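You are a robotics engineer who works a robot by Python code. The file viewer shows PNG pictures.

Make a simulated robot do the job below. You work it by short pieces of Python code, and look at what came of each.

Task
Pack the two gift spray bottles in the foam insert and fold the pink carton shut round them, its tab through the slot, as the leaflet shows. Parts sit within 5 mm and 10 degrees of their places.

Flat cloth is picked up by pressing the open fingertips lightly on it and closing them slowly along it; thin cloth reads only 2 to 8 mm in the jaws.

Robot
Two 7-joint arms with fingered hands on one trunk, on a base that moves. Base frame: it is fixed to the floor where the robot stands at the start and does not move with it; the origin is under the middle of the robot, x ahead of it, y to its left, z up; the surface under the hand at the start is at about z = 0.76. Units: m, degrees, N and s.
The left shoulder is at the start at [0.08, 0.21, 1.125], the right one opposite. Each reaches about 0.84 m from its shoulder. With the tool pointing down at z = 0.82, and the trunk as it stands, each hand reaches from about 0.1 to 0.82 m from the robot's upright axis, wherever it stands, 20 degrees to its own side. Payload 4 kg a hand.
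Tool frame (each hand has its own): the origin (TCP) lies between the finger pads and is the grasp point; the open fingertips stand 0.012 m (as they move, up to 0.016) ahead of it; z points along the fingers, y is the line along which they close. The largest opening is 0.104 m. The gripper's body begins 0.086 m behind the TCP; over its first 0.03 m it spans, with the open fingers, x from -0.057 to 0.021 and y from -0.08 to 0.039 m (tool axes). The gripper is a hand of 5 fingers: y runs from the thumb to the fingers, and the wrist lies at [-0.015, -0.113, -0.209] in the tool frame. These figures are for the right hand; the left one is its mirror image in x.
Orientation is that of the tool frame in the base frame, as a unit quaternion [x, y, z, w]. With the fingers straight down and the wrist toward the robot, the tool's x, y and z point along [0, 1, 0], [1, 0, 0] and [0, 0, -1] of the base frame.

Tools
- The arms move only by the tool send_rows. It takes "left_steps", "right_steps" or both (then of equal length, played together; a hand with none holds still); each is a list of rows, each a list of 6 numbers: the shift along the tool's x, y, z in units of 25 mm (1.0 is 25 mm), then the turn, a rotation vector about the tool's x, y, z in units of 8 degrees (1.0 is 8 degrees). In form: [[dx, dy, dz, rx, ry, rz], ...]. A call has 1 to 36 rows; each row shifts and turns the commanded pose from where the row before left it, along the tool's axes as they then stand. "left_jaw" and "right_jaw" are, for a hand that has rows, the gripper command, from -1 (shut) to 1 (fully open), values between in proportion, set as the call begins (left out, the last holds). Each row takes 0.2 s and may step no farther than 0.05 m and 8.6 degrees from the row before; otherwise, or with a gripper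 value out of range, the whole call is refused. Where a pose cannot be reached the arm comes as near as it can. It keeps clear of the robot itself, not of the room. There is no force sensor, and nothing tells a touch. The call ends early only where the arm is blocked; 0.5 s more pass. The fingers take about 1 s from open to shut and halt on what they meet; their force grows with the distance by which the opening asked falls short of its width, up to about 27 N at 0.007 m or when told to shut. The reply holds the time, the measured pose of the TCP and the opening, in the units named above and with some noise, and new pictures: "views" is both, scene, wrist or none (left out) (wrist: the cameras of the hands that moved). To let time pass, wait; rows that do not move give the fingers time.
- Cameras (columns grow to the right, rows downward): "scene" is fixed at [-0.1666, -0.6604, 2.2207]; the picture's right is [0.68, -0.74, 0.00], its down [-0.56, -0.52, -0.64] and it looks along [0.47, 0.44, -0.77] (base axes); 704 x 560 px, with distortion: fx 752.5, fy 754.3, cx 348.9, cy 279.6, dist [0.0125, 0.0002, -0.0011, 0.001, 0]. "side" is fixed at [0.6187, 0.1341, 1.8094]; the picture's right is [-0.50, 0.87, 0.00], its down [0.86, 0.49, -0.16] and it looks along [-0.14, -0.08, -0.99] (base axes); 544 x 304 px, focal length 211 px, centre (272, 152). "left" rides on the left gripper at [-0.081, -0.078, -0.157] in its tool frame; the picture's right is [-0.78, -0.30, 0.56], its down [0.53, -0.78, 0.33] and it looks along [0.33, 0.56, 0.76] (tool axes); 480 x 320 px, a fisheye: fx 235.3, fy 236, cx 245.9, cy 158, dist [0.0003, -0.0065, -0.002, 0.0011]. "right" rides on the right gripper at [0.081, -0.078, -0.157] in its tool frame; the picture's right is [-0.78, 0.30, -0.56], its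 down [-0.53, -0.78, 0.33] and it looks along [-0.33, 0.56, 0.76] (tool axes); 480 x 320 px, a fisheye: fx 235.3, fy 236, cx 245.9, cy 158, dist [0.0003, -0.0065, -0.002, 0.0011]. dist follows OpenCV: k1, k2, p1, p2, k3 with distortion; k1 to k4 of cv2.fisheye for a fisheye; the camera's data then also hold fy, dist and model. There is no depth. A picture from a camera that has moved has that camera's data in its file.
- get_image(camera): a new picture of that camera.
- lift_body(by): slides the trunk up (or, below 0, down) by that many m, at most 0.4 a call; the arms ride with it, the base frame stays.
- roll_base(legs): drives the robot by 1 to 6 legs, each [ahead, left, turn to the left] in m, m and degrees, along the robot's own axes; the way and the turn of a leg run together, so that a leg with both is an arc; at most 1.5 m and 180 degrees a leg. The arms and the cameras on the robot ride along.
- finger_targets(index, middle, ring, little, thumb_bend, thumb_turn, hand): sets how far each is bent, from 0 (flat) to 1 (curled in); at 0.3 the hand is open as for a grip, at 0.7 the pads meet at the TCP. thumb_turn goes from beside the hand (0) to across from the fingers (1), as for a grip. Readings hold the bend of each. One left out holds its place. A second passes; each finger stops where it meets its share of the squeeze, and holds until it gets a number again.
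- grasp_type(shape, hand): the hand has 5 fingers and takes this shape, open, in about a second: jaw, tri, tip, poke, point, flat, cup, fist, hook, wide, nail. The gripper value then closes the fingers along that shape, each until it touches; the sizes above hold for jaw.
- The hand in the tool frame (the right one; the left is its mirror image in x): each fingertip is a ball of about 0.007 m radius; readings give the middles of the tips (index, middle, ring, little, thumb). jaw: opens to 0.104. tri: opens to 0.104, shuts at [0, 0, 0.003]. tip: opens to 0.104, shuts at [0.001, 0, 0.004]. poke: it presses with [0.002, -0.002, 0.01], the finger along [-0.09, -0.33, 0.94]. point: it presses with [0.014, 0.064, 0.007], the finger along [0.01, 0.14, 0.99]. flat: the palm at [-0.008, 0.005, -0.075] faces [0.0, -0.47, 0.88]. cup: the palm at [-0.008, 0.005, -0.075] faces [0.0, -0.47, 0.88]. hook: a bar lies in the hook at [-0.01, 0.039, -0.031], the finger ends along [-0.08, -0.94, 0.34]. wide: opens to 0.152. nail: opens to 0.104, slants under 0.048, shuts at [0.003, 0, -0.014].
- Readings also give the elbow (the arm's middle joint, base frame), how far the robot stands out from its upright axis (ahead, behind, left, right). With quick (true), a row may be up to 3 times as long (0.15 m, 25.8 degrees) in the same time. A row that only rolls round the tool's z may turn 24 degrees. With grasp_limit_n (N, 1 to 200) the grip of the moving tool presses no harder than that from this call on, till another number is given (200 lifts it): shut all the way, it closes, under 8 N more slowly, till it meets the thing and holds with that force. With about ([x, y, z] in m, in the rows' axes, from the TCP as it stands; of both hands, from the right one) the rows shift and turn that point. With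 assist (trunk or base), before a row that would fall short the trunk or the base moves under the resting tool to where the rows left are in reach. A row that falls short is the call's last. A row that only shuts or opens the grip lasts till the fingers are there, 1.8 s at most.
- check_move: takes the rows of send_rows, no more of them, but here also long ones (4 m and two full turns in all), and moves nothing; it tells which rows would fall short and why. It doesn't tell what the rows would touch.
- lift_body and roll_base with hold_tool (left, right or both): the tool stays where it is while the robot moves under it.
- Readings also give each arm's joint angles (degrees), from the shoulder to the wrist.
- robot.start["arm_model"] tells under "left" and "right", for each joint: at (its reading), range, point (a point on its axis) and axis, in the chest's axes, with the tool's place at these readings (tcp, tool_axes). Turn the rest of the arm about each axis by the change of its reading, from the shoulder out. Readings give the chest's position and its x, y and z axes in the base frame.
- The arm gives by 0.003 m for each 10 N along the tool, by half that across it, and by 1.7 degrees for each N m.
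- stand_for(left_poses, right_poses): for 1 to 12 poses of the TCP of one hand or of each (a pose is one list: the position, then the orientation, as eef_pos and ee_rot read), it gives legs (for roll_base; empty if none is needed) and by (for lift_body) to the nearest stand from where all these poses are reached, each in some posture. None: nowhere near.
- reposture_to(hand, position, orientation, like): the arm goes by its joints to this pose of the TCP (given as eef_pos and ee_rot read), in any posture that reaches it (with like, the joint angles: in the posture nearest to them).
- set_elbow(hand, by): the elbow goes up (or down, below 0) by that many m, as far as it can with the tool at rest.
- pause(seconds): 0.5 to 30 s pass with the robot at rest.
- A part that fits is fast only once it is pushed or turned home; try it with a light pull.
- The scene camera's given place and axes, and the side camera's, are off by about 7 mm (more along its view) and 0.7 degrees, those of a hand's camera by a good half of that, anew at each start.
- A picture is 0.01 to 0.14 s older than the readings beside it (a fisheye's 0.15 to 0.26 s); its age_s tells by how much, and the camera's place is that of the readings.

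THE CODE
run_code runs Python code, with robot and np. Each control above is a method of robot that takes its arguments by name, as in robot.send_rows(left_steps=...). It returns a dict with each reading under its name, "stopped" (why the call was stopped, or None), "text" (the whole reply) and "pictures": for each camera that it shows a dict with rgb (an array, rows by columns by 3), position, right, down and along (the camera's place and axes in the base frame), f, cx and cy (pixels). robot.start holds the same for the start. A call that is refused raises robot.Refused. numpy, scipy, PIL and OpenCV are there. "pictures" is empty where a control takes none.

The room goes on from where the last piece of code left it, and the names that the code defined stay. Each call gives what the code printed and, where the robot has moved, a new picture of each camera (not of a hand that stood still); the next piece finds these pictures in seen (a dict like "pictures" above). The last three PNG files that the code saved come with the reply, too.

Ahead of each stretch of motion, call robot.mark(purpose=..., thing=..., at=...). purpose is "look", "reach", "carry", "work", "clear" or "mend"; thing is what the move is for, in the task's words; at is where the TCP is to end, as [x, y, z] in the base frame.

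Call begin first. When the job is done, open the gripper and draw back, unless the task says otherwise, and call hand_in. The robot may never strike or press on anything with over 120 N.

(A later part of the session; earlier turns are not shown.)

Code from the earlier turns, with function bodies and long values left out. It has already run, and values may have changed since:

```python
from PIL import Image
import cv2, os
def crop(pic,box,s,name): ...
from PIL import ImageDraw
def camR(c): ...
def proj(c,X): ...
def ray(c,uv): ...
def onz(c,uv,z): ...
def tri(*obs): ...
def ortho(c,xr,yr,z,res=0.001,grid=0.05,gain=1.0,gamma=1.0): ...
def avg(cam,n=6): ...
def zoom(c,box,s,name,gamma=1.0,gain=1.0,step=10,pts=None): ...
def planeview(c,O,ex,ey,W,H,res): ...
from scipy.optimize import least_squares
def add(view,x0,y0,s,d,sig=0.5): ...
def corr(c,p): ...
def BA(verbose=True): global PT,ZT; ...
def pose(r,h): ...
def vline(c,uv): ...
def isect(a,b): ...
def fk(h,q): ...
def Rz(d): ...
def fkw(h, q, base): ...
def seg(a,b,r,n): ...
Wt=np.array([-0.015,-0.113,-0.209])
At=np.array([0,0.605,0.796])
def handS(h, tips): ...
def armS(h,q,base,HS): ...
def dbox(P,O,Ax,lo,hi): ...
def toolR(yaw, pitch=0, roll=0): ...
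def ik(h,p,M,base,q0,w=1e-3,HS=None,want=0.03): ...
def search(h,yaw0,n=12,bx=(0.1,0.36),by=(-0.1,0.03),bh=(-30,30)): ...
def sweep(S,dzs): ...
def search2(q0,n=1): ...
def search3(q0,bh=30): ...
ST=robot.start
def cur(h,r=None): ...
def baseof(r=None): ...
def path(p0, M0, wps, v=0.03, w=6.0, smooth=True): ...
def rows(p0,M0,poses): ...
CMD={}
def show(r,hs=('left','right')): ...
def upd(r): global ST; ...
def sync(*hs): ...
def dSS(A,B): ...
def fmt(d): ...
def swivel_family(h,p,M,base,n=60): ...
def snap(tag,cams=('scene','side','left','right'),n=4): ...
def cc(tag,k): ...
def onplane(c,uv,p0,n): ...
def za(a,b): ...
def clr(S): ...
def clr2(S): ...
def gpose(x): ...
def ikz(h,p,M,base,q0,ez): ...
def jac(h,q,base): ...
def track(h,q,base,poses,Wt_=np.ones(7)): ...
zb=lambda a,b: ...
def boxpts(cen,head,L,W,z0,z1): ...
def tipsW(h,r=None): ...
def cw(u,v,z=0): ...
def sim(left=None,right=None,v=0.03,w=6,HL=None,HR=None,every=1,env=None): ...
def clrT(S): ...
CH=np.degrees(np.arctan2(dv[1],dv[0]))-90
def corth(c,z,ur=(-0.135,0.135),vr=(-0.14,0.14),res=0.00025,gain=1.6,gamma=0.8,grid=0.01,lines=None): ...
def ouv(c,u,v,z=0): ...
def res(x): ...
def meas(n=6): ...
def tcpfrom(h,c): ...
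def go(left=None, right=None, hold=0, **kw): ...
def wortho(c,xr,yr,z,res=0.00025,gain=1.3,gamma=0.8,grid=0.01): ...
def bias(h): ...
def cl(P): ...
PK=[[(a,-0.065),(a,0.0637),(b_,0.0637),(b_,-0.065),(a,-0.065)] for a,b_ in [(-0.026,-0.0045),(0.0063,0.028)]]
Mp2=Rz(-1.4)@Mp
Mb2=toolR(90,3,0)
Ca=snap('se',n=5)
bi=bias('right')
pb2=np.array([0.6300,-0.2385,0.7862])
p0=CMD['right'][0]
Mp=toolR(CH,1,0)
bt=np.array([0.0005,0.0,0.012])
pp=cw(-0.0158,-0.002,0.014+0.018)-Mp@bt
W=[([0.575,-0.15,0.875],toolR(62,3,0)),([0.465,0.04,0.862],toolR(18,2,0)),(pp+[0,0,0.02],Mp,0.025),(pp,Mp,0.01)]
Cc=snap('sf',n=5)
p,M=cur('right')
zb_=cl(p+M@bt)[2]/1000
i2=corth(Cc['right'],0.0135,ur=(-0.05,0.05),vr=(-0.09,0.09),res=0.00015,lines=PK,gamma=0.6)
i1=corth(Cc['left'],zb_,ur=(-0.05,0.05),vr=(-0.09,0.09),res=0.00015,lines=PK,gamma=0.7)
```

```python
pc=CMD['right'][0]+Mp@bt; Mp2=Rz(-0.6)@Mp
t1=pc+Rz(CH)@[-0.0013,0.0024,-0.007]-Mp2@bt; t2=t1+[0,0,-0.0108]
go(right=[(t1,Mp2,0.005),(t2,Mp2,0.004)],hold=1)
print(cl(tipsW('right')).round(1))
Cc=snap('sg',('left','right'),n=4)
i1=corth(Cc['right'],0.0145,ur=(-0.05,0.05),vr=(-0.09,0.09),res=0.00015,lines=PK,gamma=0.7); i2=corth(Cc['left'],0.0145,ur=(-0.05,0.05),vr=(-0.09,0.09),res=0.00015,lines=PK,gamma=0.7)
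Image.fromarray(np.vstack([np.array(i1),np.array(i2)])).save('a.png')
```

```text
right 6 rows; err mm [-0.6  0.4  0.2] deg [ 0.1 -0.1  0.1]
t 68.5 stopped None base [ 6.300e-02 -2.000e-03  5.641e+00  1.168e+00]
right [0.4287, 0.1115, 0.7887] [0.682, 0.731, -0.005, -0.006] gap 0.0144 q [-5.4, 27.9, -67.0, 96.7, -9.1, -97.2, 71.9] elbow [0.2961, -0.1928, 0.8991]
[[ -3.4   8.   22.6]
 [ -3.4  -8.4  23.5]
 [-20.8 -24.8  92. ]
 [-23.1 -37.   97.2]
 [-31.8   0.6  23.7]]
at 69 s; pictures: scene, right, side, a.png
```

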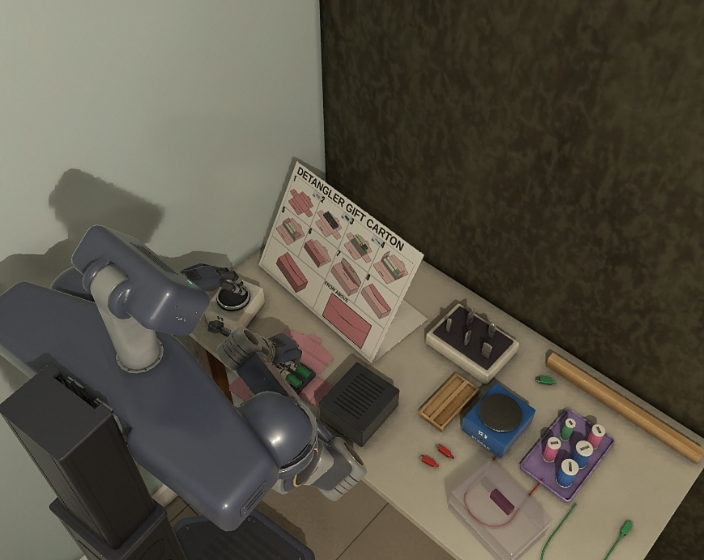

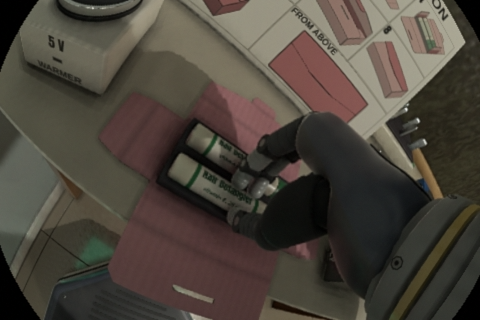

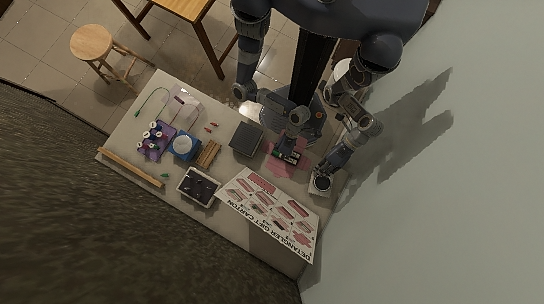

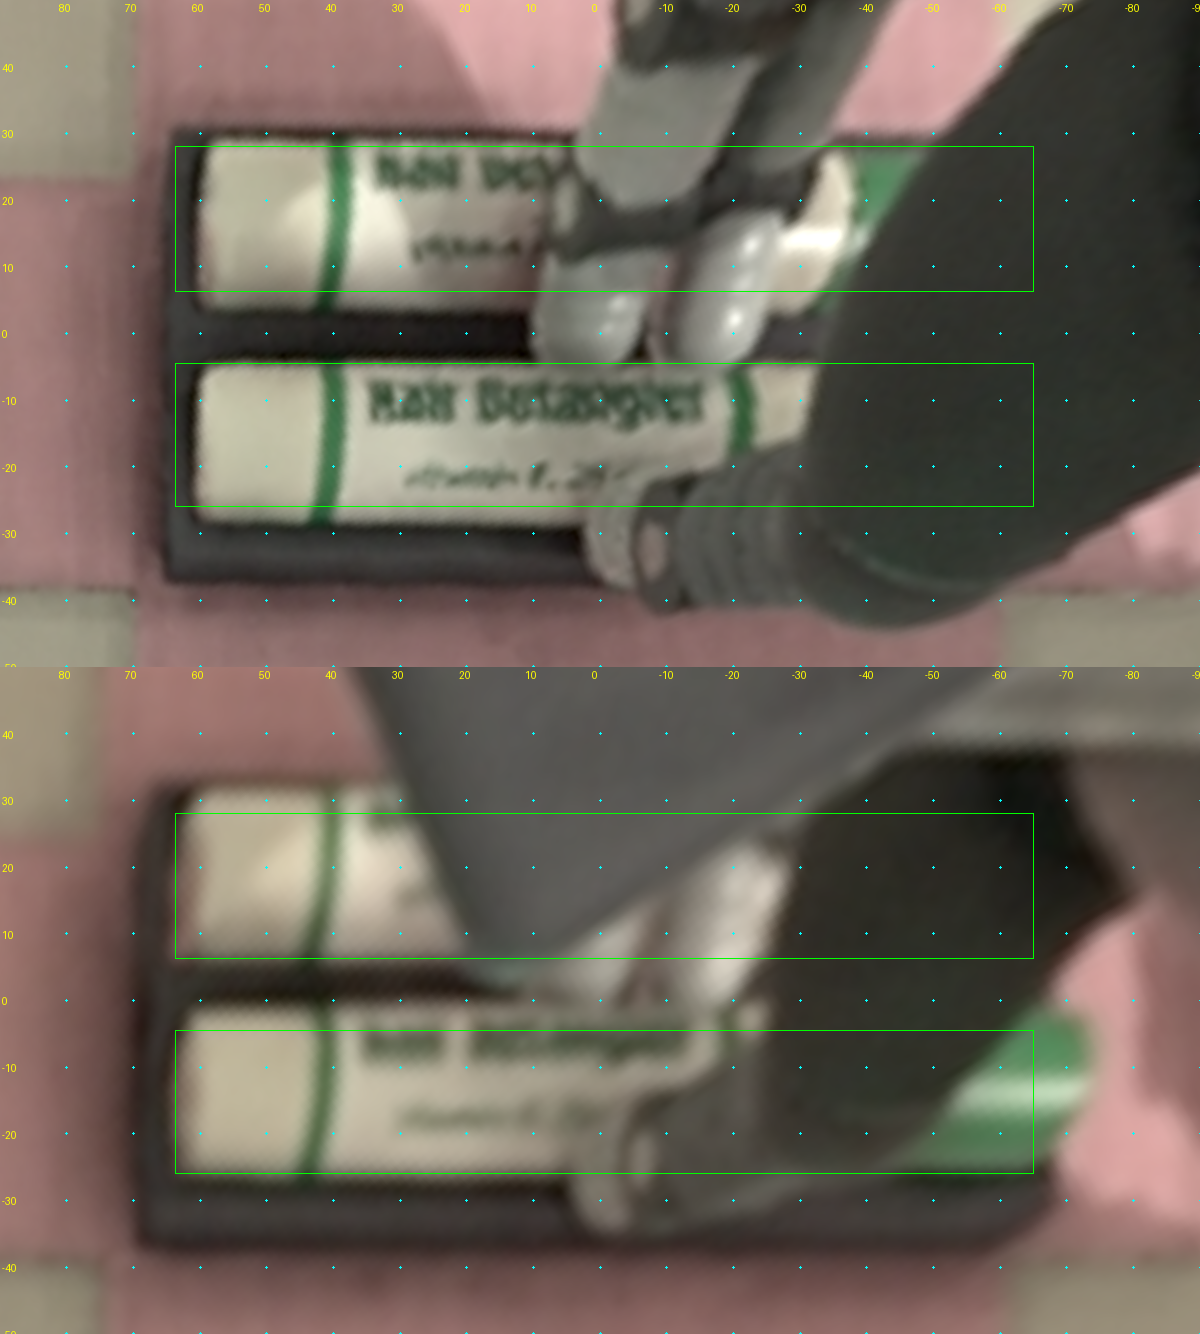

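```python
robot.mark(purpose='clear',thing='second spray bottle',at=(CMD['right'][0]+[0,0,0.025]).round(4).tolist())
upd(robot.send_rows(right_steps=[[0]*6],right_jaw=2*0.0205/0.104-1))
Mh=toolR(CH+90,0,0); ph=cw(-0.0015,-0.030,0.035)
p0=CMD['right'][0]
W1=[(p0+[0,0,0.02],Mp2,0.01)]
W2=[(ph+[-0.004,0.006,0.02],toolR(CH+55,0,0)),(ph+[0,0,0.008],Mh,0.01)]
sim(right=W1+W2,v=0.03,w=8)
go(right=W1,quiet=True)
robot.mark(purpose='reach',thing='pink carton, held down by the bottles',at=ph.round(4).tolist())
go(right=W2,v=0.03,w=8,right_jaw=-0.96)
print(ST['right_fingertips'],cl(tipsW('right')).round(1))
upd(robot.grasp_type(shape='nail',hand='left')); print(ST['left_fingertips'],ST['left_bend'])
```

```text
left q [ 57.  -6. -22. 133.  39. -93. -41.] err 0.0 elbow [0.091 0.177 0.871] {'wy': 0.06, 'white': 0.078}
right q [ 26.  42. -76.  92.  63. -70. -35.] err 0.0 elbow [ 0.34  -0.291  0.944] {'power': 0.071, 'table': 0.026}
14 rows; between arms 0.049 at end 0.149
right 2 rows; err mm [-0.4 -1.6  2.5] deg [ 0.1 -0.1  0.1]
right 12 rows; err mm [-0.  -2.1  2.3] deg [ 0.2 -0.1 -0.1]
t 73.0 stopped None base [ 6.300e-02 -2.000e-03  5.641e+00  1.168e+00]
right [0.447, 0.0804, 0.8076] [-0.038, 0.999, 0.002, 0.001] gap 0.0034 q [26.7, 41.8, -76.0, 93.4, 62.1, -70.8, -35.2] elbow [0.3368, -0.2919, 0.9404]
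[[0.0088, 0.0082, 0.0038], [-0.0095, 0.0086, 0.0051], [-0.0259, -0.0074, -0.0551], [-0.0371, -0.0079, -0.0621], [-0.0008, -0.009, 0.0029]] [[-10.4 -23.8  41.5]
 [  7.9 -23.5  40.3]
 [ 24.1 -39.7 100.4]
 [ 35.3 -40.3 107.5]
 [ -0.9 -41.   42.4]]
[[-0.0004, 0.0577, 0.0023], [0.0095, -0.0035, -0.043], [0.0251, -0.007, -0.0528], [0.0358, -0.0095, -0.0549], [0.0007, -0.0589, 0.0014]] [0.31, 0.9, 0.93, 0.92, 0.33, 0.97]
at 74 s; pictures: scene, right, left, side
```

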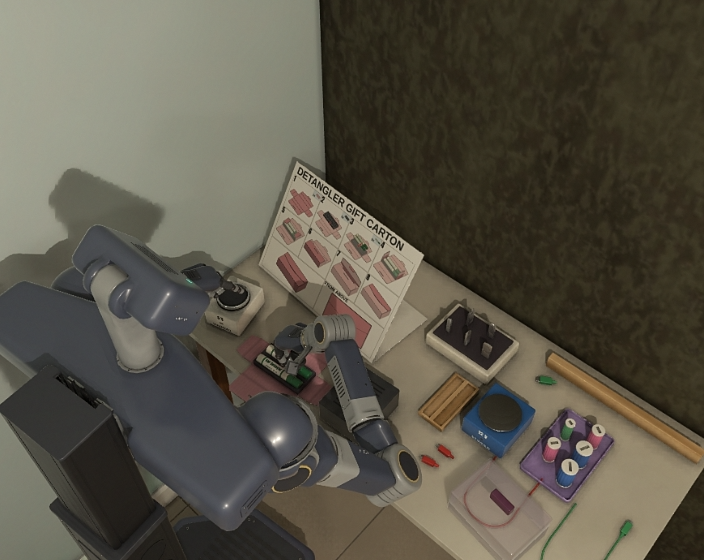

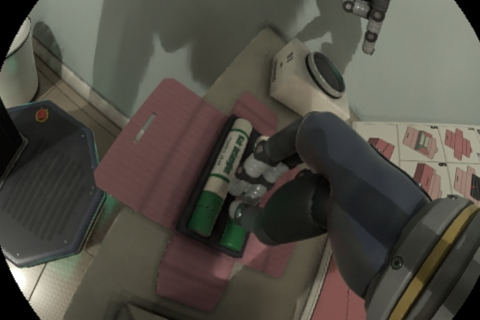

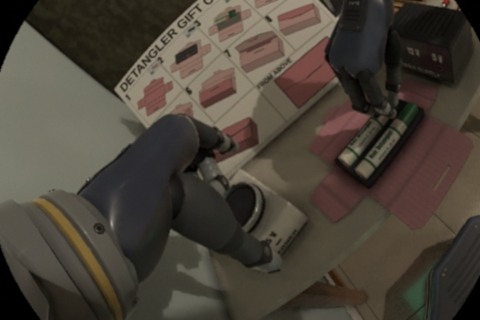

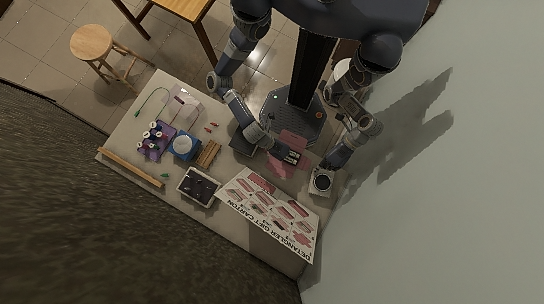

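```python
Ml=toolR(CH-5,-15,0)
tt=np.array([0,-0.022,-0.005])
pl_=cw(-0.052,0.112,0.026)-Ml@tt
LW=[(pl_+[-0.01,0.015,0.05],Ml),(pl_,Ml,0.018)]
br=bias('right'); print(br)
# fingertips touch the bottles at about z=31 mm
pr=CMD['right'][0]+[0,0,-0.0115]
tl=np.array([[0,0.022,-0.005],[-0.0095,-0.0035,-0.043],[-0.025,-0.007,-0.053],[-0.036,-0.0095,-0.055],[0,-0.022,-0.005]])
sim(left=LW,right=[(pr,Mh,0.003)],HL=handS('left',tl))
robot.mark(purpose='reach',thing='left end flap of the pink carton',at=pl_.round(4).tolist())
go(left=LW,right=[(pr,Mh,0.003)],left_jaw=2*0.03/0.104-1,hold=2)
print(ST['left_fingertips'],ST['left_bend']); print(cl(tipsW('left')).round(1),cl(tipsW('right')).round(1))
Cn=snap('sh',n=6)
uv=proj(Cn['right'],tipsW('left')); print(uv.round(0))
u0,v0=uv[4].round(0).astype(int)
zoom(Cn['right'],(u0-45,max(0,v0-70),u0+65,v0+35),9,'a.png',gain=2,gamma=0.7,pts=uv)
zoom(Cn['left'],(200,130,330,270),7,'b.png',gain=2,gamma=0.7,pts=proj(Cn['left'],tipsW('left')))
```

```text
[-0.00021493 -0.00226655  0.00232041]
left q [ 52. -37. -26. 125.  22. -51. -50.] err 0.0001 elbow [0.007 0.054 0.941] {'white': 0.031, 'table': 0.017}
right q [ 26.  41. -77.  91.  62. -69. -37.] err 0.0 elbow [ 0.334 -0.289  0.939] {'power': 0.069, 'table': 0.018}
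6 rows; between arms 0.11 at end 0.11
left 8 rows; err mm [-0.2  0.7  1.7] deg [-0.1  0.1 -0.1]
right 8 rows; err mm [-0.1 -1.6  3.3] deg [ 0.3  0.  -0.4]
t 76.7 stopped None base [ 6.300e-02 -2.000e-03  5.635e+00  1.168e+00]
left [0.4079, 0.2206, 0.7908] [0.705, 0.698, 0.091, 0.093] gap 0.0297 q [24.5, -32.1, -11.7, 125.3, 17.0, -46.1, -29.9] elbow [-0.0342, 0.129, 0.9225]
right [0.4469, 0.0809, 0.7971] [-0.036, 0.999, 0.003, 0.0] gap 0.0044 q [26.9, 40.8, -76.5, 92.0, 61.7, -69.5, -36.5] elbow [0.331, -0.2911, 0.9364]
[[-0.0025, 0.0218, -0.0137], [0.0087, -0.0043, -0.0466], [0.0251, -0.0084, -0.0556], [0.0357, -0.008, -0.0621], [-0.0022, -0.0227, -0.0148]] [0.7, 0.93, 0.95, 0.96, 0.5, 1.0]
[[-12.4 106.8  47.4]
 [-45.  120.9  72.4]
 [-49.8 137.8  80. ]
 [-50.2 148.5  86.4]
 [-55.5 110.9  37. ]] [[-11.1 -24.3  30.6]
 [  7.8 -23.   29.8]
 [ 24.1 -39.4  89.9]
 [ 35.3 -40.1  96.9]
 [ -1.  -40.5  31.9]]
[[278.  81.]
 [272.  42.]
 [276.  29.]
 [281.  22.]
 [243.  60.]]
at 77 s; pictures: scene, right, left, side, a.png, b.png
```

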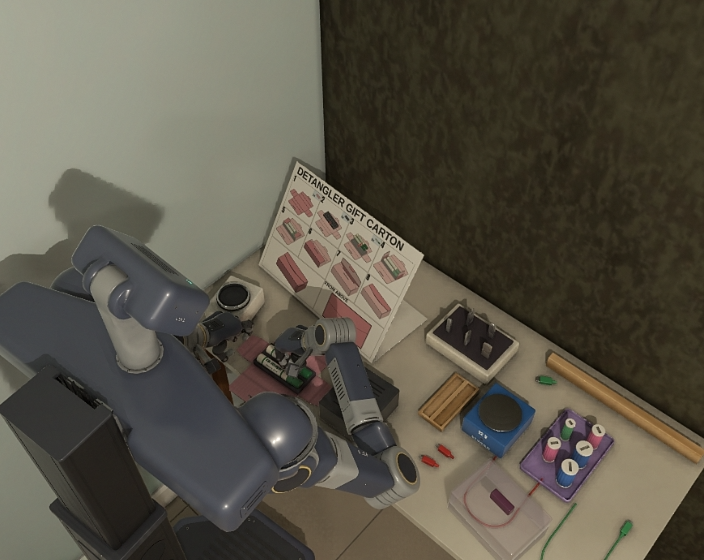

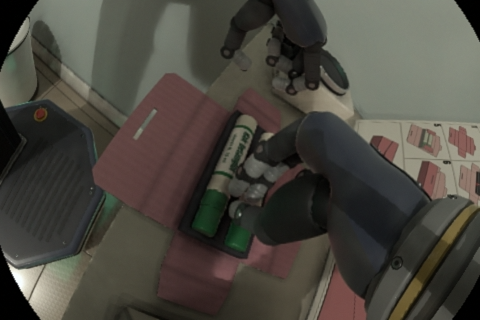

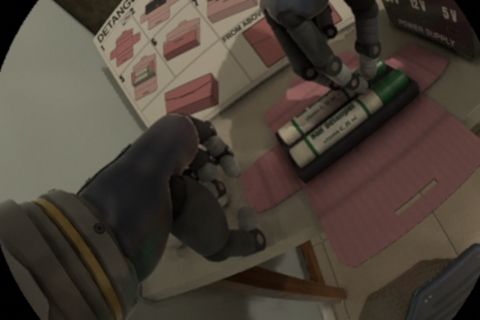

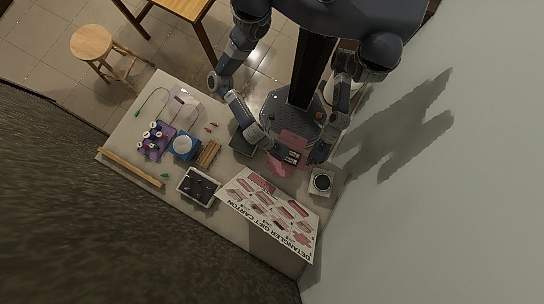

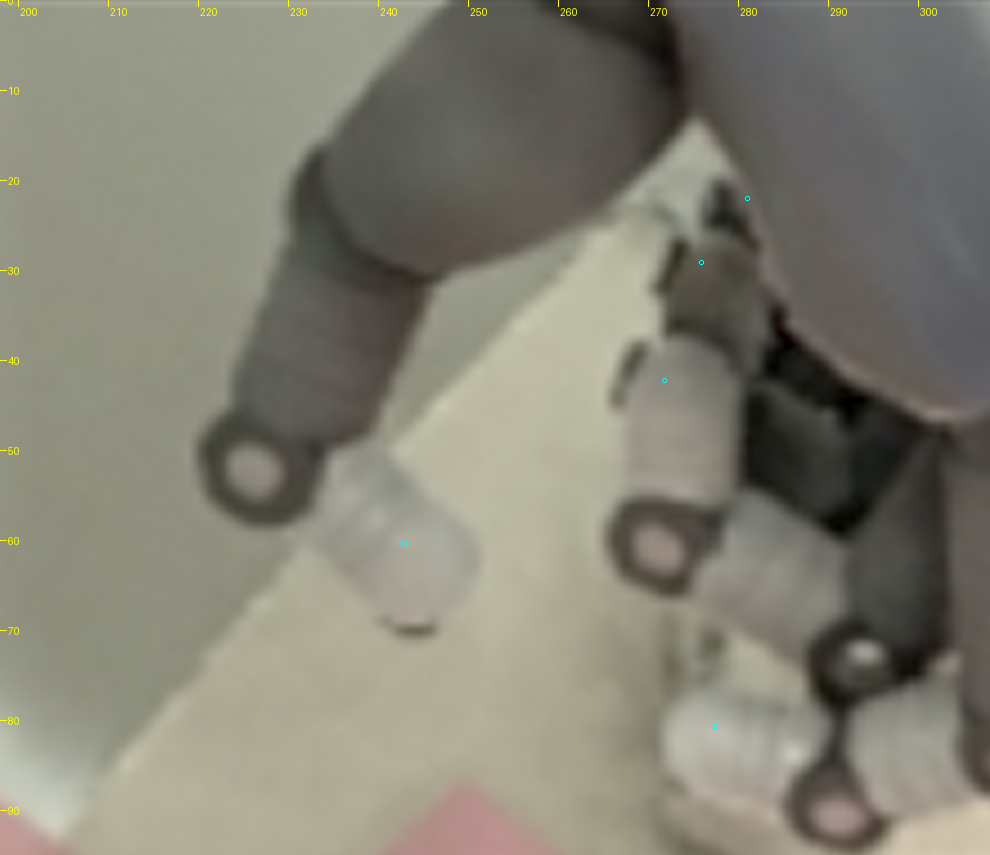

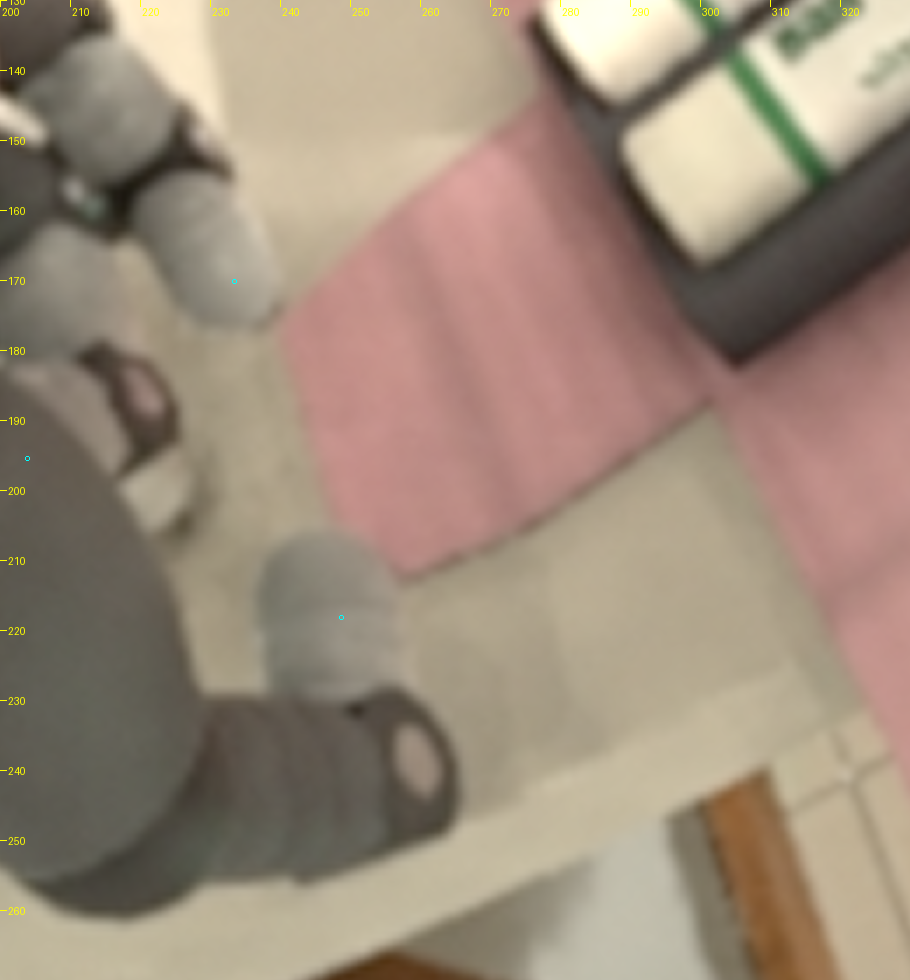

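```python
def gview(c,O,ea,eb,ar,br,res,gain=1.8,gamma=0.7,grid=0.005,pts=None):
    # plane view: ea to the right, eb up
    a=np.arange(ar[0],ar[1],res); b=np.arange(br[1],br[0],-res); B,A=np.meshgrid(b,a,indexing='ij')
    X=O+A[...,None]*ea+B[...,None]*eb; uv=proj(c,X).astype(np.float32)
    im=cv2.remap(c['rgbf'],uv[...,0],uv[...,1],cv2.INTER_CUBIC)
    I=Image.fromarray((np.clip(im*gain/255,0,1)**gamma*255).astype(np.uint8)); D=ImageDraw.Draw(I)
    for y in np.arange(np.ceil(br[0]/grid)*grid,br[1],grid):
        r=(br[1]-y)/res; D.text((2,r-5),'%d'%round(y*1000),fill=(255,255,0))
        for x in np.arange(np.ceil(ar[0]/grid)*grid,ar[1],grid):
            q=(x-ar[0])/res; D.point([(q,r),(q+1,r),(q-1,r),(q,r+1),(q,r-1)],fill=(0,255,255))
    for x in np.arange(np.ceil(ar[0]/grid)*grid,ar[1],grid): D.text(((x-ar[0])/res-8,2),'%d'%round(x*1000),fill=(255,255,0))
    for P_ in (pts if pts is not None else []):
        q=((P_-O)@ea-ar[0])/res; r=(br[1]-(P_-O)@eb)/res; D.ellipse([q-3,r-3,q+3,r+3],outline=(255,0,0))
    return I
p,M=cur('left'); tp=tipsW('left')
print('cam in left tool',(M.T@(Cn['right']['position']-p)).round(3))
gview(Cn['right'],p+M@[-0.002,0,0],M[:,1],-M[:,2],(-0.07,0.06),(-0.005,0.09),0.00011,pts=tp).save('a.png')
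X,e=tri((Cn['right'],(198+255/9,470/9)),(Cn['left'],(200+417/7,130+760/7))); print('thumb IP side',(M.T@(X-p)).round(4),e)
X,e=tri((Cn['right'],(198+838/9,815/9)),(Cn['left'],(200+205/7,130+135/7))); print('index DIP side',(M.T@(X-p)).round(4),e)
```

```text
cam in left tool [-0.222  0.014 -0.164]
thumb IP side [-0.0072 -0.042  -0.0182] [0.0006, 0.0006]
index DIP side [-0.0067  0.0404 -0.0154] [0.0009, 0.0009]
at 77 s; pictures: a.png
```

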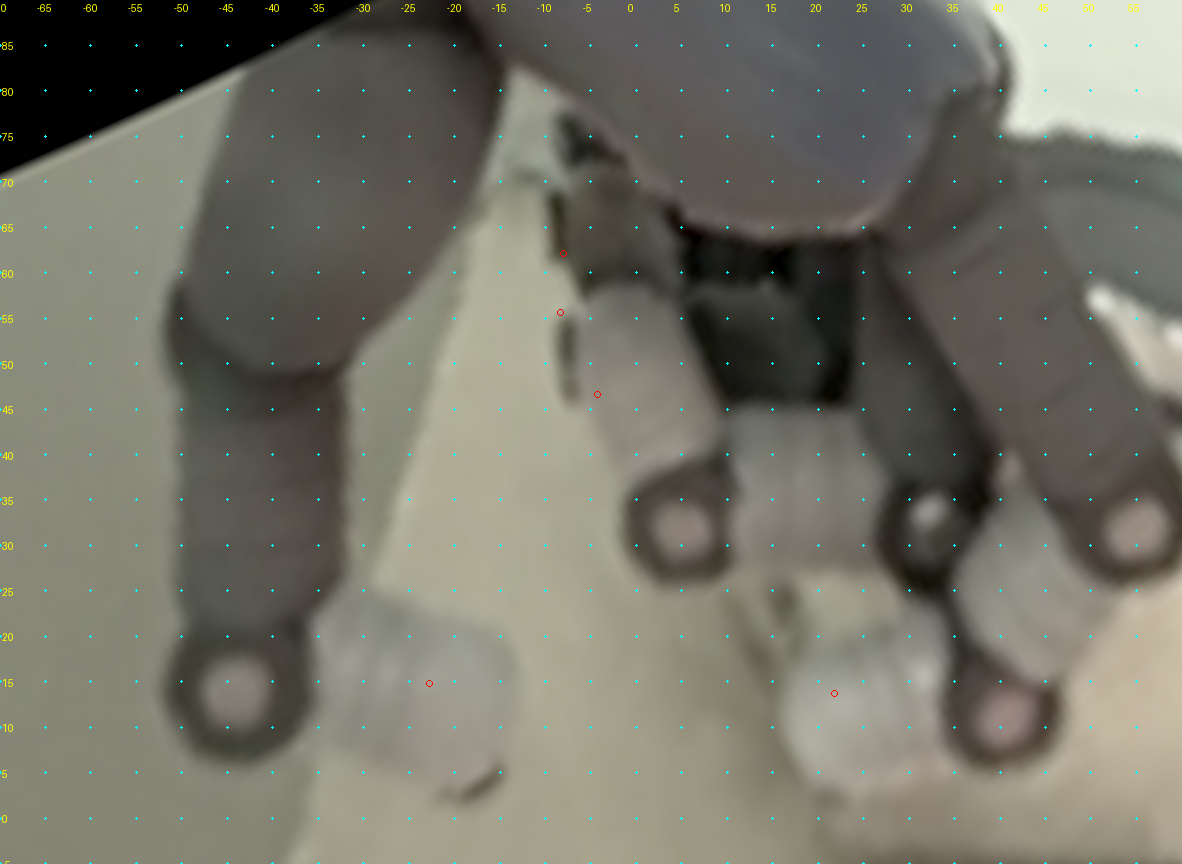

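```python
def handS2(h,thumb='nail',fing='curl'):
    # right-hand sphere model from measured joints
    S=[seg(Wt,Wt+0.085*At,0.031,5)]
    for dx in(-0.022,0,0.02): S.append(seg(Wt+0.10*At+[dx*0.7,0,0],Wt+0.17*At+[dx,0,0],0.021,4))
    for i,(x,dz) in enumerate(((0.008,0),(-0.009,0),(-0.026,-0.004),(-0.04,-0.012))):
        f=fing if isinstance(fing,str) else fing[i]
        if f=='curl': J=[(0.022,-0.068),(0.033,-0.029),(0.006,-0.029),(-0.005,-0.048)]
        if f=='shut': J=[(0.027,-0.068),(0.038,-0.028),(0.024,-0.006),(0.008,0.004)]
        if f=='open': J=[(0.03,-0.068),(0.056,-0.036),(0.061,-0.014),(0.059,0.004)]
        for a,b_ in zip(J[:-1],J[1:]): S.append(seg([x,a[0],a[1]+dz],[x,b_[0],b_[1]+dz],0.008,4))
    if thumb=='nail': J=[(-0.030,-0.088,0.018),(-0.034,-0.066,0.017),(-0.041,-0.05,0.011),(-0.042,-0.018,0.009),(-0.0227,-0.0148,0.0075)]
    if thumb=='shut': J=[(-0.028,-0.088,0.018),(-0.026,-0.066,0.017),(-0.028,-0.048,0.011),(-0.019,-0.017,0.009),(-0.008,0.003,0.0075)]
    if thumb=='open': J=[(-0.034,-0.088,0.018),(-0.042,-0.068,0.017),(-0.052,-0.052,0.011),(-0.058,-0.02,0.009),(-0.06,0.002,0.0075)]
    for a,b_ in zip(J[:-1],J[1:]): S.append(seg([0.001,a[0],a[1]],[0.001,b_[0],b_[1]],(a[2],b_[2]),4))
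    S.append([[0.085,-0.083,-0.170,0.023]]); S.append(seg([0.084,-0.083,-0.165],Wt+0.045*At,0.012,6)); S.append(seg([0.07,-0.095,-0.18],[0.02,-0.11,-0.20],0.008,4))
    S=np.vstack(S)
    if h=='left': S[:,0]*=-1
    return S
HLn=handS2('left'); HRh=handS2('right','shut',['shut','shut','curl','curl'])
NAIL=np.array([-0.001,-0.0165,-0.0062])   # left tool frame: front edge of the thumb nail
Me=toolR(CH-78,3,0)
def nailpose(u,v,z,M,nl=None): return cw(u/1000,v/1000,z/1000)-M@(NAIL if nl is None else nl)
LW=[(nailpose(-35,122,30,toolR(CH-45,-5,0)),toolR(CH-45,-5,0)),(nailpose(-19,131,12,Me),Me)]
sim(left=LW,HL=HLn,HR=HRh,w=7);
sim(left=LW+[(nailpose(-19,131,-1,Me),Me),(nailpose(-19,124,-1,Me),Me)],HL=HLn,HR=HRh,w=7);
sim(left=LW+[(nailpose(-19,131,-1,Me),Me),(nailpose(-19,100,42,Me),Me),(nailpose(-15,75,45,Me),Me),(nailpose(-10,50,32,Me),Me)],HL=HLn,HR=HRh,w=7);
```

```text
left q [  15.   10.    1.   98.   36. -108.  -84.] err 0.0 elbow [0.149 0.225 0.869] {'wy': 0.057, 'white': 0.001, 'table': 0.013}
right q [ 26.  41. -77.  91.  62. -69. -37.] err 0.0 elbow [ 0.334 -0.289  0.939] {'power': 0.076, 'table': 0.019}
11 rows; between arms 0.057 at end 0.061
left q [  14.    9.    1.   97.   35. -105.  -84.] err 0.0 elbow [0.143 0.223 0.869] {'wy': 0.056, 'white': 0.001, 'table': 0.0}
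right q [ 26.  41. -77.  91.  62. -69. -37.] err 0.0 elbow [ 0.334 -0.289  0.939] {'power': 0.076, 'table': 0.019}
13 rows; between arms 0.057 at end 0.057
left q [   5.   11.   -5.  102.   35. -103.  -68.] err 0.0001 elbow [0.154 0.223 0.87 ] {'wy': 0.056, 'white': 0.001, 'table': 0.0}
right q [ 26.  41. -77.  91.  62. -69. -37.] err 0.0 elbow [ 0.334 -0.289  0.939] {'power': 0.076, 'table': 0.019}
16 rows; between arms -0.013 at end -0.013
at 77 s; pictures: none, as the robot has not moved
```

```python
print(tri((cc('s8','left'),(260+117/4,60+573/4)),(cc('s8','right'),(90+742/3.5,40+192/3.5)),(cc('s0','scene'),(220+133/8,315+48/8))))
print(onz(cc('s8','left'),(260+193/4,60+630/4),ZT-0.0015), onz(cc('s0','scene'),(220+150/8,315+165/8),ZT-0.0015))
def whitec(P,M,HS):
    S=np.c_[HS[:,:3]@M.T+P,HS[:,3]]
    d=dbox(S[:,:3],np.array([0.438,0.261,0]),Rz(15).T,(0,0,0.7),(0.119,0.105,0.818))-S[:,3]; i=d.argmin(); return d[i].round(4),HS[i].round(3),cl(S[i,:3]).round(0)
for hd in[-90,-78,-68,-60]:
  for u in [-19,-21]:
    M=toolR(CH+hd,3,0); print(hd,u,whitec(nailpose(u,131,-1,M),M,HLn))
```

```text
(array([0.44902064, 0.2643597 , 0.8069728 ]), [0.0029, 0.0031, 0.0046])
[0.44169345 0.25976    0.76077959] [0.44171281 0.26298134 0.76077959]
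-90 -19 (np.float64(0.0061), array([-0.001, -0.034, -0.066,  0.017]), array([-19., 145.,  60.]))
-90 -21 (np.float64(0.008), array([-0.001, -0.034, -0.066,  0.017]), array([-21., 145.,  60.]))
-78 -19 (np.float64(0.0035), array([ 0.037, -0.01 , -0.074,  0.021]), array([ 20., 129.,  66.]))
-78 -21 (np.float64(0.0031), array([ 0.037, -0.01 , -0.074,  0.021]), array([ 18., 129.,  66.]))
-68 -19 (np.float64(-0.0025), array([ 0.037, -0.01 , -0.074,  0.021]), array([ 20., 136.,  66.]))
-68 -21 (np.float64(-0.0028), array([ 0.037, -0.01 , -0.074,  0.021]), array([ 18., 136.,  66.]))
-60 -19 (np.float64(-0.0067), array([ 0.037, -0.01 , -0.074,  0.021]), array([ 19., 141.,  66.]))
-60 -21 (np.float64(-0.0069), array([ 0.037, -0.01 , -0.074,  0.021]), array([ 17., 141.,  66.]))
at 77 s; pictures: none, as the robot has not moved
```

```python
for c_,uv in [(cc('s8','left'),(260+117/4,60+573/4)),(cc('s0','scene'),(220+133/8,315+48/8))]:
    d=ray(c_,uv); o=c_['position']; t=(np.array([0.4417,0.261])-o[:2])@d[:2]/(d[:2]@d[:2]); print('white top',(o+t*d).round(4))
for rl in[-6,6]:
    M=toolR(CH-86,3,rl); print(rl,whitec(nailpose(-19,131,-1,M),M,HLn), (M@Wt).round(3))
```

```text
white top [0.4418 0.2605 0.8142]
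white top [0.4422 0.2607 0.8203]
-6 (np.float64(0.0009), array([-0.001, -0.034, -0.066,  0.017]), array([-14., 146.,  59.])) [-0.008  0.102  0.215]
6 (np.float64(0.0092), array([ 0.037, -0.01 , -0.074,  0.021]), array([ 12., 123.,  70.])) [-0.051  0.096  0.212]
at 77 s; pictures: none, as the robot has not moved
```

```python
Me=toolR(CH-86,3,6)
robot.mark(purpose='reach',thing='left end flap of the pink carton',at=nailpose(-19,131,-1,Me).round(4).tolist())
upd(robot.finger_targets(index=0.93,hand='left')); print(ST['left_fingertips'],ST['left_bend'])
Mm=toolR(CH-48,-5,5)
LW=[(nailpose(-38,120,28,Mm),Mm),(nailpose(-19,131,9,Me),Me)]
sim(left=LW,HL=HLn,HR=HRh,w=7)
go(left=LW,right=[(CMD['right'][0]+[0,0,-0.001],Mh)],w=7,hold=2)
print(ST['left_fingertips']); print(cl(tipsW('left')).round(1),cl(tipsW('right')).round(1))
Cn=snap('si',n=6)
uv=proj(Cn['right'],tipsW('left')); u0,v0=uv[4].round(0).astype(int)
zoom(Cn['right'],(u0-50,max(0,v0-60),u0+60,v0+45),9,'a.png',gain=2,gamma=0.7,pts=uv)
zoom(Cn['left'],(200,150,330,280),7,'b.png',gain=2,gamma=0.7,pts=proj(Cn['left'],tipsW('left')))
```

```text
[[-0.0062, -0.0076, -0.0384], [0.0087, -0.0043, -0.0466], [0.0251, -0.0084, -0.0556], [0.0357, -0.008, -0.0621], [-0.002, -0.0234, -0.0148]] [0.89, 0.93, 0.95, 0.96, 0.5, 1.0]
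left q [  13.    8.    4.  100.   36. -108.  -94.] err 0.0 elbow [0.14  0.22  0.868] {'wy': 0.061, 'white': 0.006, 'table': 0.01}
right q [ 26.  41. -77.  91.  62. -69. -37.] err 0.0 elbow [ 0.334 -0.289  0.938] {'power': 0.076, 'table': 0.019}
13 rows; between arms 0.054 at end 0.061
left 15 rows; err mm [-1.2 -0.3  2.1] deg [-0.2 -0.2 -0.2]
right 15 rows; err mm [-0.  -1.8  4.8] deg [ 0.3  0.  -0.4]
t 81.3 stopped None base [ 6.300e-02 -2.000e-03  5.635e+00  1.168e+00]
left [0.4198, 0.2256, 0.7665] [0.996, 0.071, 0.052, -0.028] gap 0.0162 q [11.6, 7.5, 5.3, 100.8, 36.0, -108.0, -94.8] elbow [0.1402, 0.2172, 0.8673]
right [0.447, 0.0807, 0.7976] [-0.036, 0.999, 0.003, 0.0] gap 0.0026 q [27.0, 40.8, -76.4, 92.2, 61.7, -69.6, -36.5] elbow [0.331, -0.2911, 0.9364]
[[-0.0046, -0.014, -0.0458], [0.0087, -0.0043, -0.0466], [0.0251, -0.0084, -0.0556], [0.0357, -0.008, -0.0621], [-0.002, -0.0234, -0.0148]]
[[-27.7 126.   49.9]
 [-13.9 117.1  51.6]
 [  1.1 121.7  62.5]
 [ 11.  121.5  70.1]
 [-22.5 137.2  19.8]] [[-11.  -23.7  30.9]
 [  7.9 -23.2  30.3]
 [ 24.2 -39.7  90.4]
 [ 35.4 -40.3  97.4]
 [ -0.9 -40.7  32.4]]
at 81 s; pictures: scene, left, side, a.png, b.png
```

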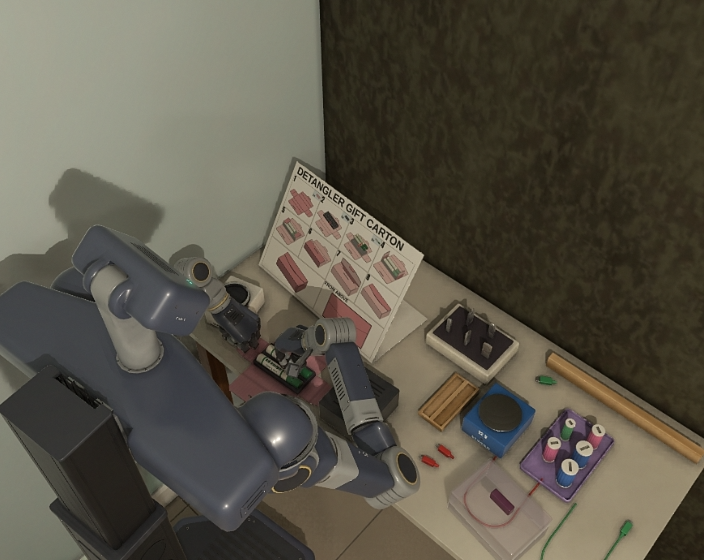

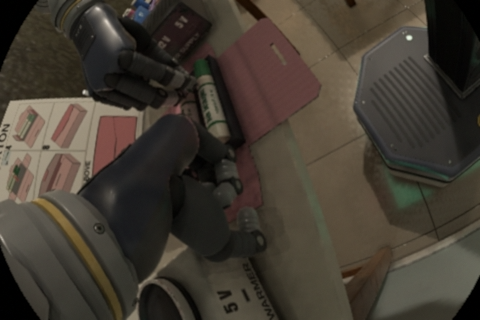

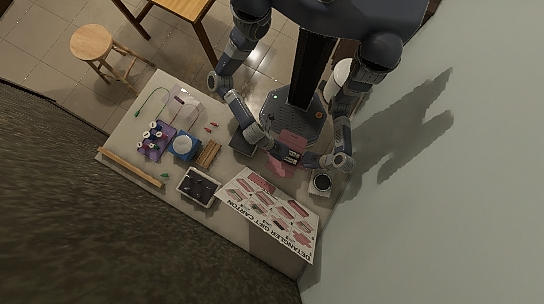

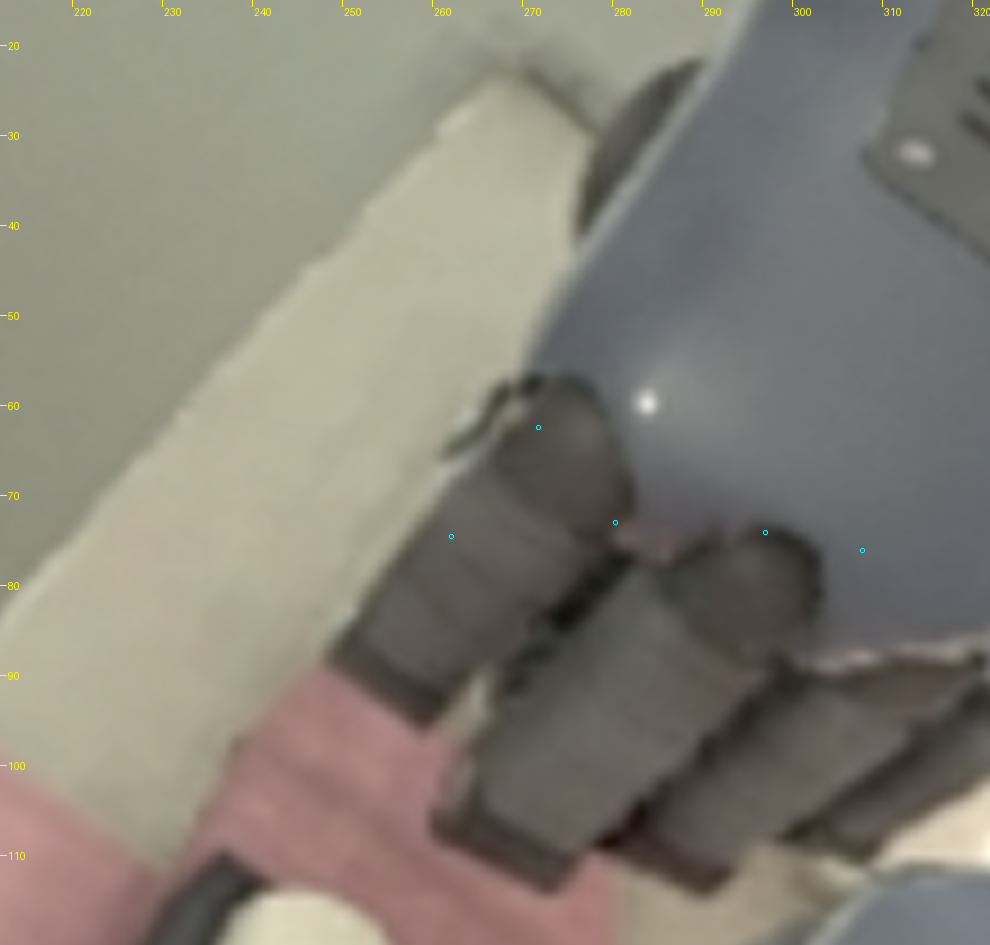

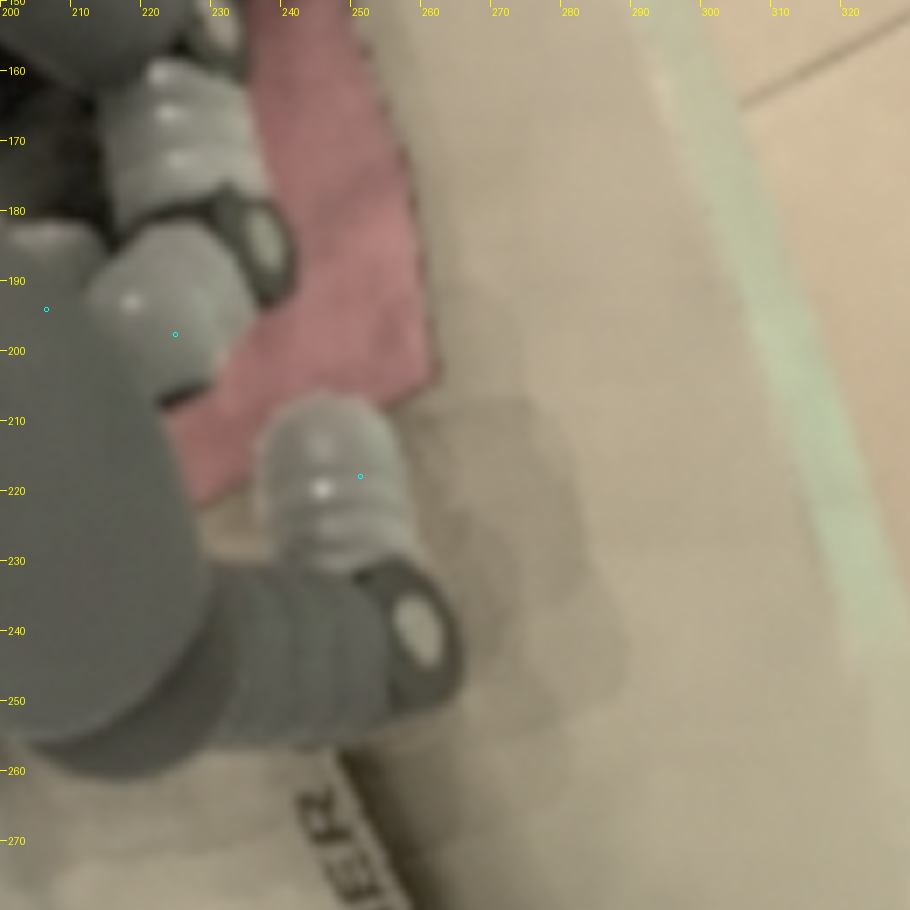

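```python
p0=CMD['left'][0]; b0=bias('left')
go(left=[(p0+[0,0,-0.010],Me,0.005),(p0+[0,0,-0.014],Me,0.002)],hold=2)
print(ST['left_fingertips'][4],cl(tipsW('left'))[4].round(1),'bias before',(b0*1000).round(1))
Cn=snap('sj',('left','right','scene'),n=6)
zoom(Cn['left'],(200,150,330,280),7,'b.png',gain=2,gamma=0.7,pts=proj(Cn['left'],tipsW('left')))
corth(Cn['left'],0,ur=(-0.07,0.03),vr=(0.05,0.17),res=0.00012).save('a.png')
```

```text
left 6 rows; err mm [-0.1 -0.3  1.3] deg [-0.3 -0.3 -0.1]
t 82.7 stopped None base [ 6.300e-02 -2.000e-03  5.641e+00  1.168e+00]
left [0.4209, 0.2256, 0.7517] [0.996, 0.072, 0.053, -0.027] gap 0.0162 q [11.5, 6.7, 5.1, 98.8, 35.5, -105.6, -96.3] elbow [0.1328, 0.2205, 0.8655]
[-0.002, -0.0234, -0.0148] [-21.5 137.1   5. ] bias before [-1.2 -0.3  2.1]
at 83 s; pictures: scene, left, side, b.png, a.png
```

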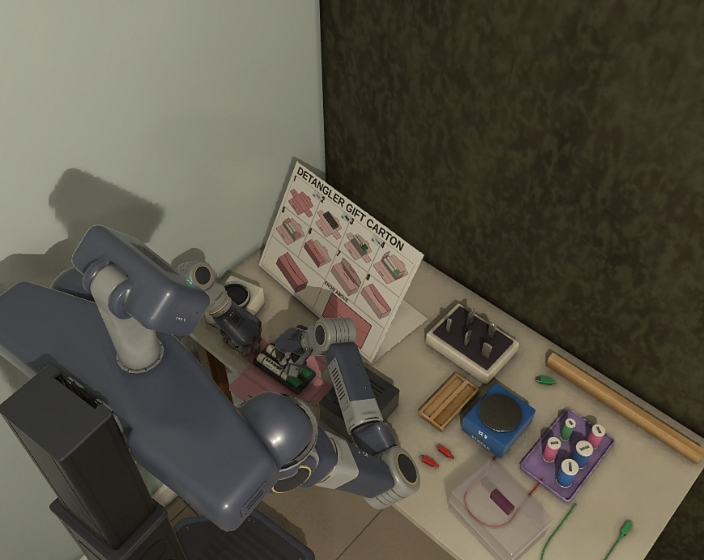

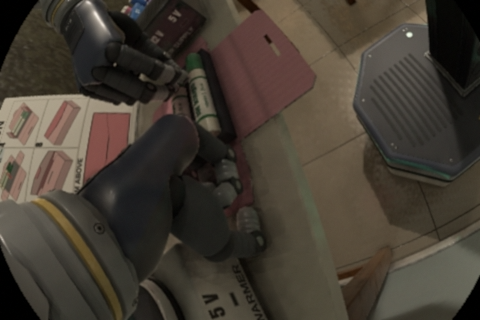

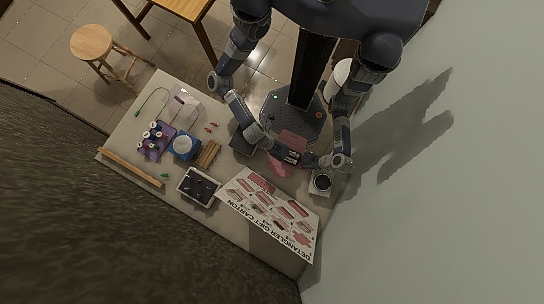

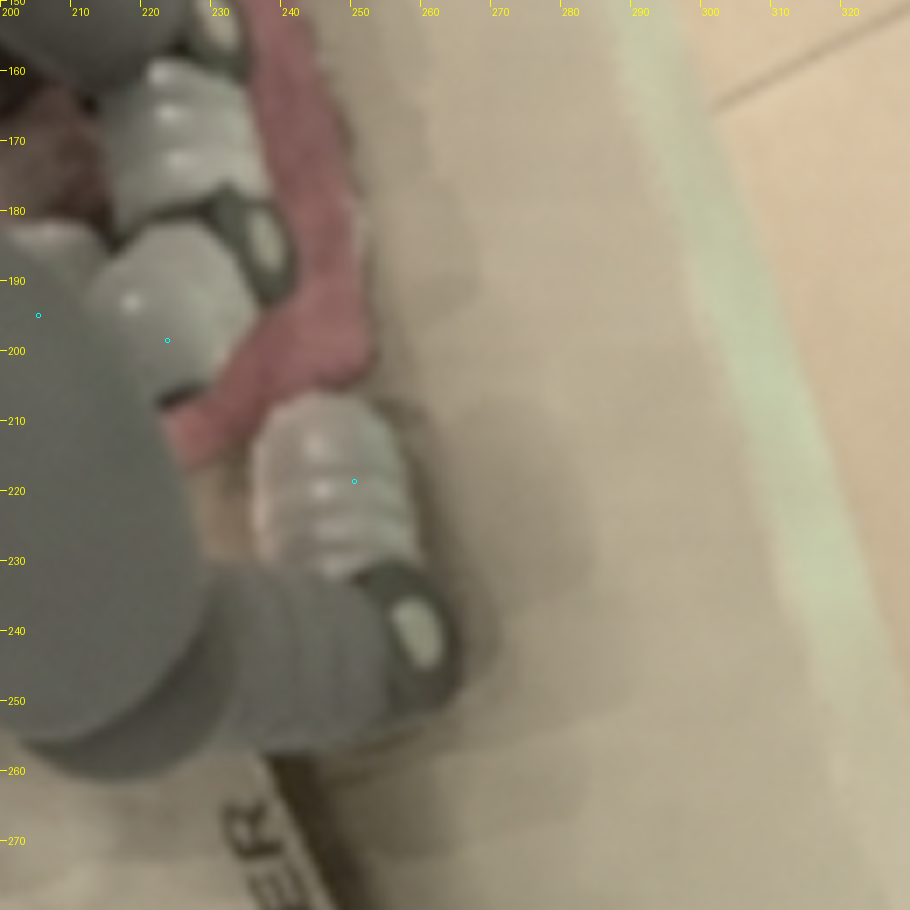

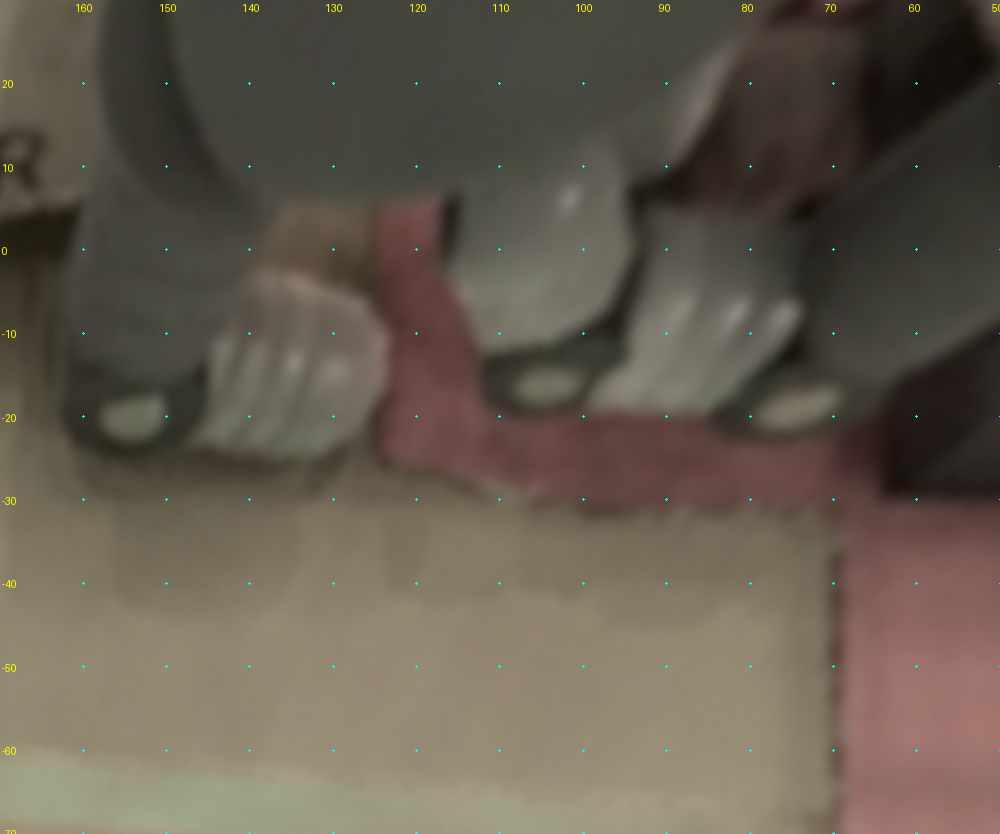

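```python
def camshift(c1,c2,mask):
    # translation of camera 2 against camera 1 (same orientation) from table-plane features inside mask
    g1=cv2.GaussianBlur(c1['rgbf'].astype(np.float32),(0,0),1.0); g2=cv2.GaussianBlur(c2['rgbf'].astype(np.float32),(0,0),1.0)
    vv,uu=np.nonzero(mask); idx=np.arange(0,len(uu),3); uu,vv=uu[idx],vv[idx]
    X=np.array([onz(c1,(u,v),ZT) for u,v in zip(uu,vv)]); I1=g1[vv,uu]
    from scipy.ndimage import map_coordinates
    def res(x):
        d=dict(c1); d['position']=c1['position']+x[:3]/1000; uv=proj(d,X)
        I2=np.stack([map_coordinates(g2[...,k],[uv[:,1],uv[:,0]],order=1) for k in range(3)],1)
        return (I2*x[3]-I1).ravel()
    s=least_squares(res,np.r_[(c2['position']-c1['position'])*1000,1],diff_step=None,x_scale=[1,1,1,0.01],loss='soft_l1',f_scale=3,jac='3-point')
    return s.x[:3].round(2),((c2['position']-c1['position'])*1000).round(1)
mk=np.zeros((320,480),np.uint8); cv2.fillPoly(mk,[np.array([[238,40],[258,5],[285,30],[322,80],[300,112],[280,125],[252,150],[243,120]])],1); mk[260:320,205:275]=0
print(camshift(cc('si','left'),cc('sj','left'),mk))
go(left=[(CMD['left'][0]+[0,0,-0.0025],Me,0.0015)],hold=3)
Cn=snap('sk',('left',),n=6)
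print(camshift(cc('sj','left'),cc('sk','left'),mk)); print(ST['left_fingertips'][4],cl(tipsW('left'))[4].round(1))
zoom(Cn['left'],(200,150,330,280),7,'b.png',gain=2,gamma=0.7,pts=proj(Cn['left'],tipsW('left')))
```

```text
(array([  0.98,   0.7 , -13.2 ]), array([  0.8,  -1. , -15.9]))
left 5 rows; err mm [0.7 0.8 3.1] deg [-0.1 -0.2 -0.2]
t 83.8 stopped None base [ 6.300e-02 -2.000e-03  5.641e+00  1.168e+00]
left [0.4217, 0.2267, 0.751] [0.996, 0.071, 0.052, -0.029] gap 0.0151 q [11.6, 6.7, 5.2, 98.6, 35.3, -105.5, -96.6] elbow [0.1328, 0.2205, 0.8655]
(array([-0.09,  0.89, -1.42]), array([-2.7,  1.1, -1.1]))
[-0.0023, -0.0221, -0.0163] [-20.9 136.7   5.8]
at 84 s; pictures: scene, side, b.png
```

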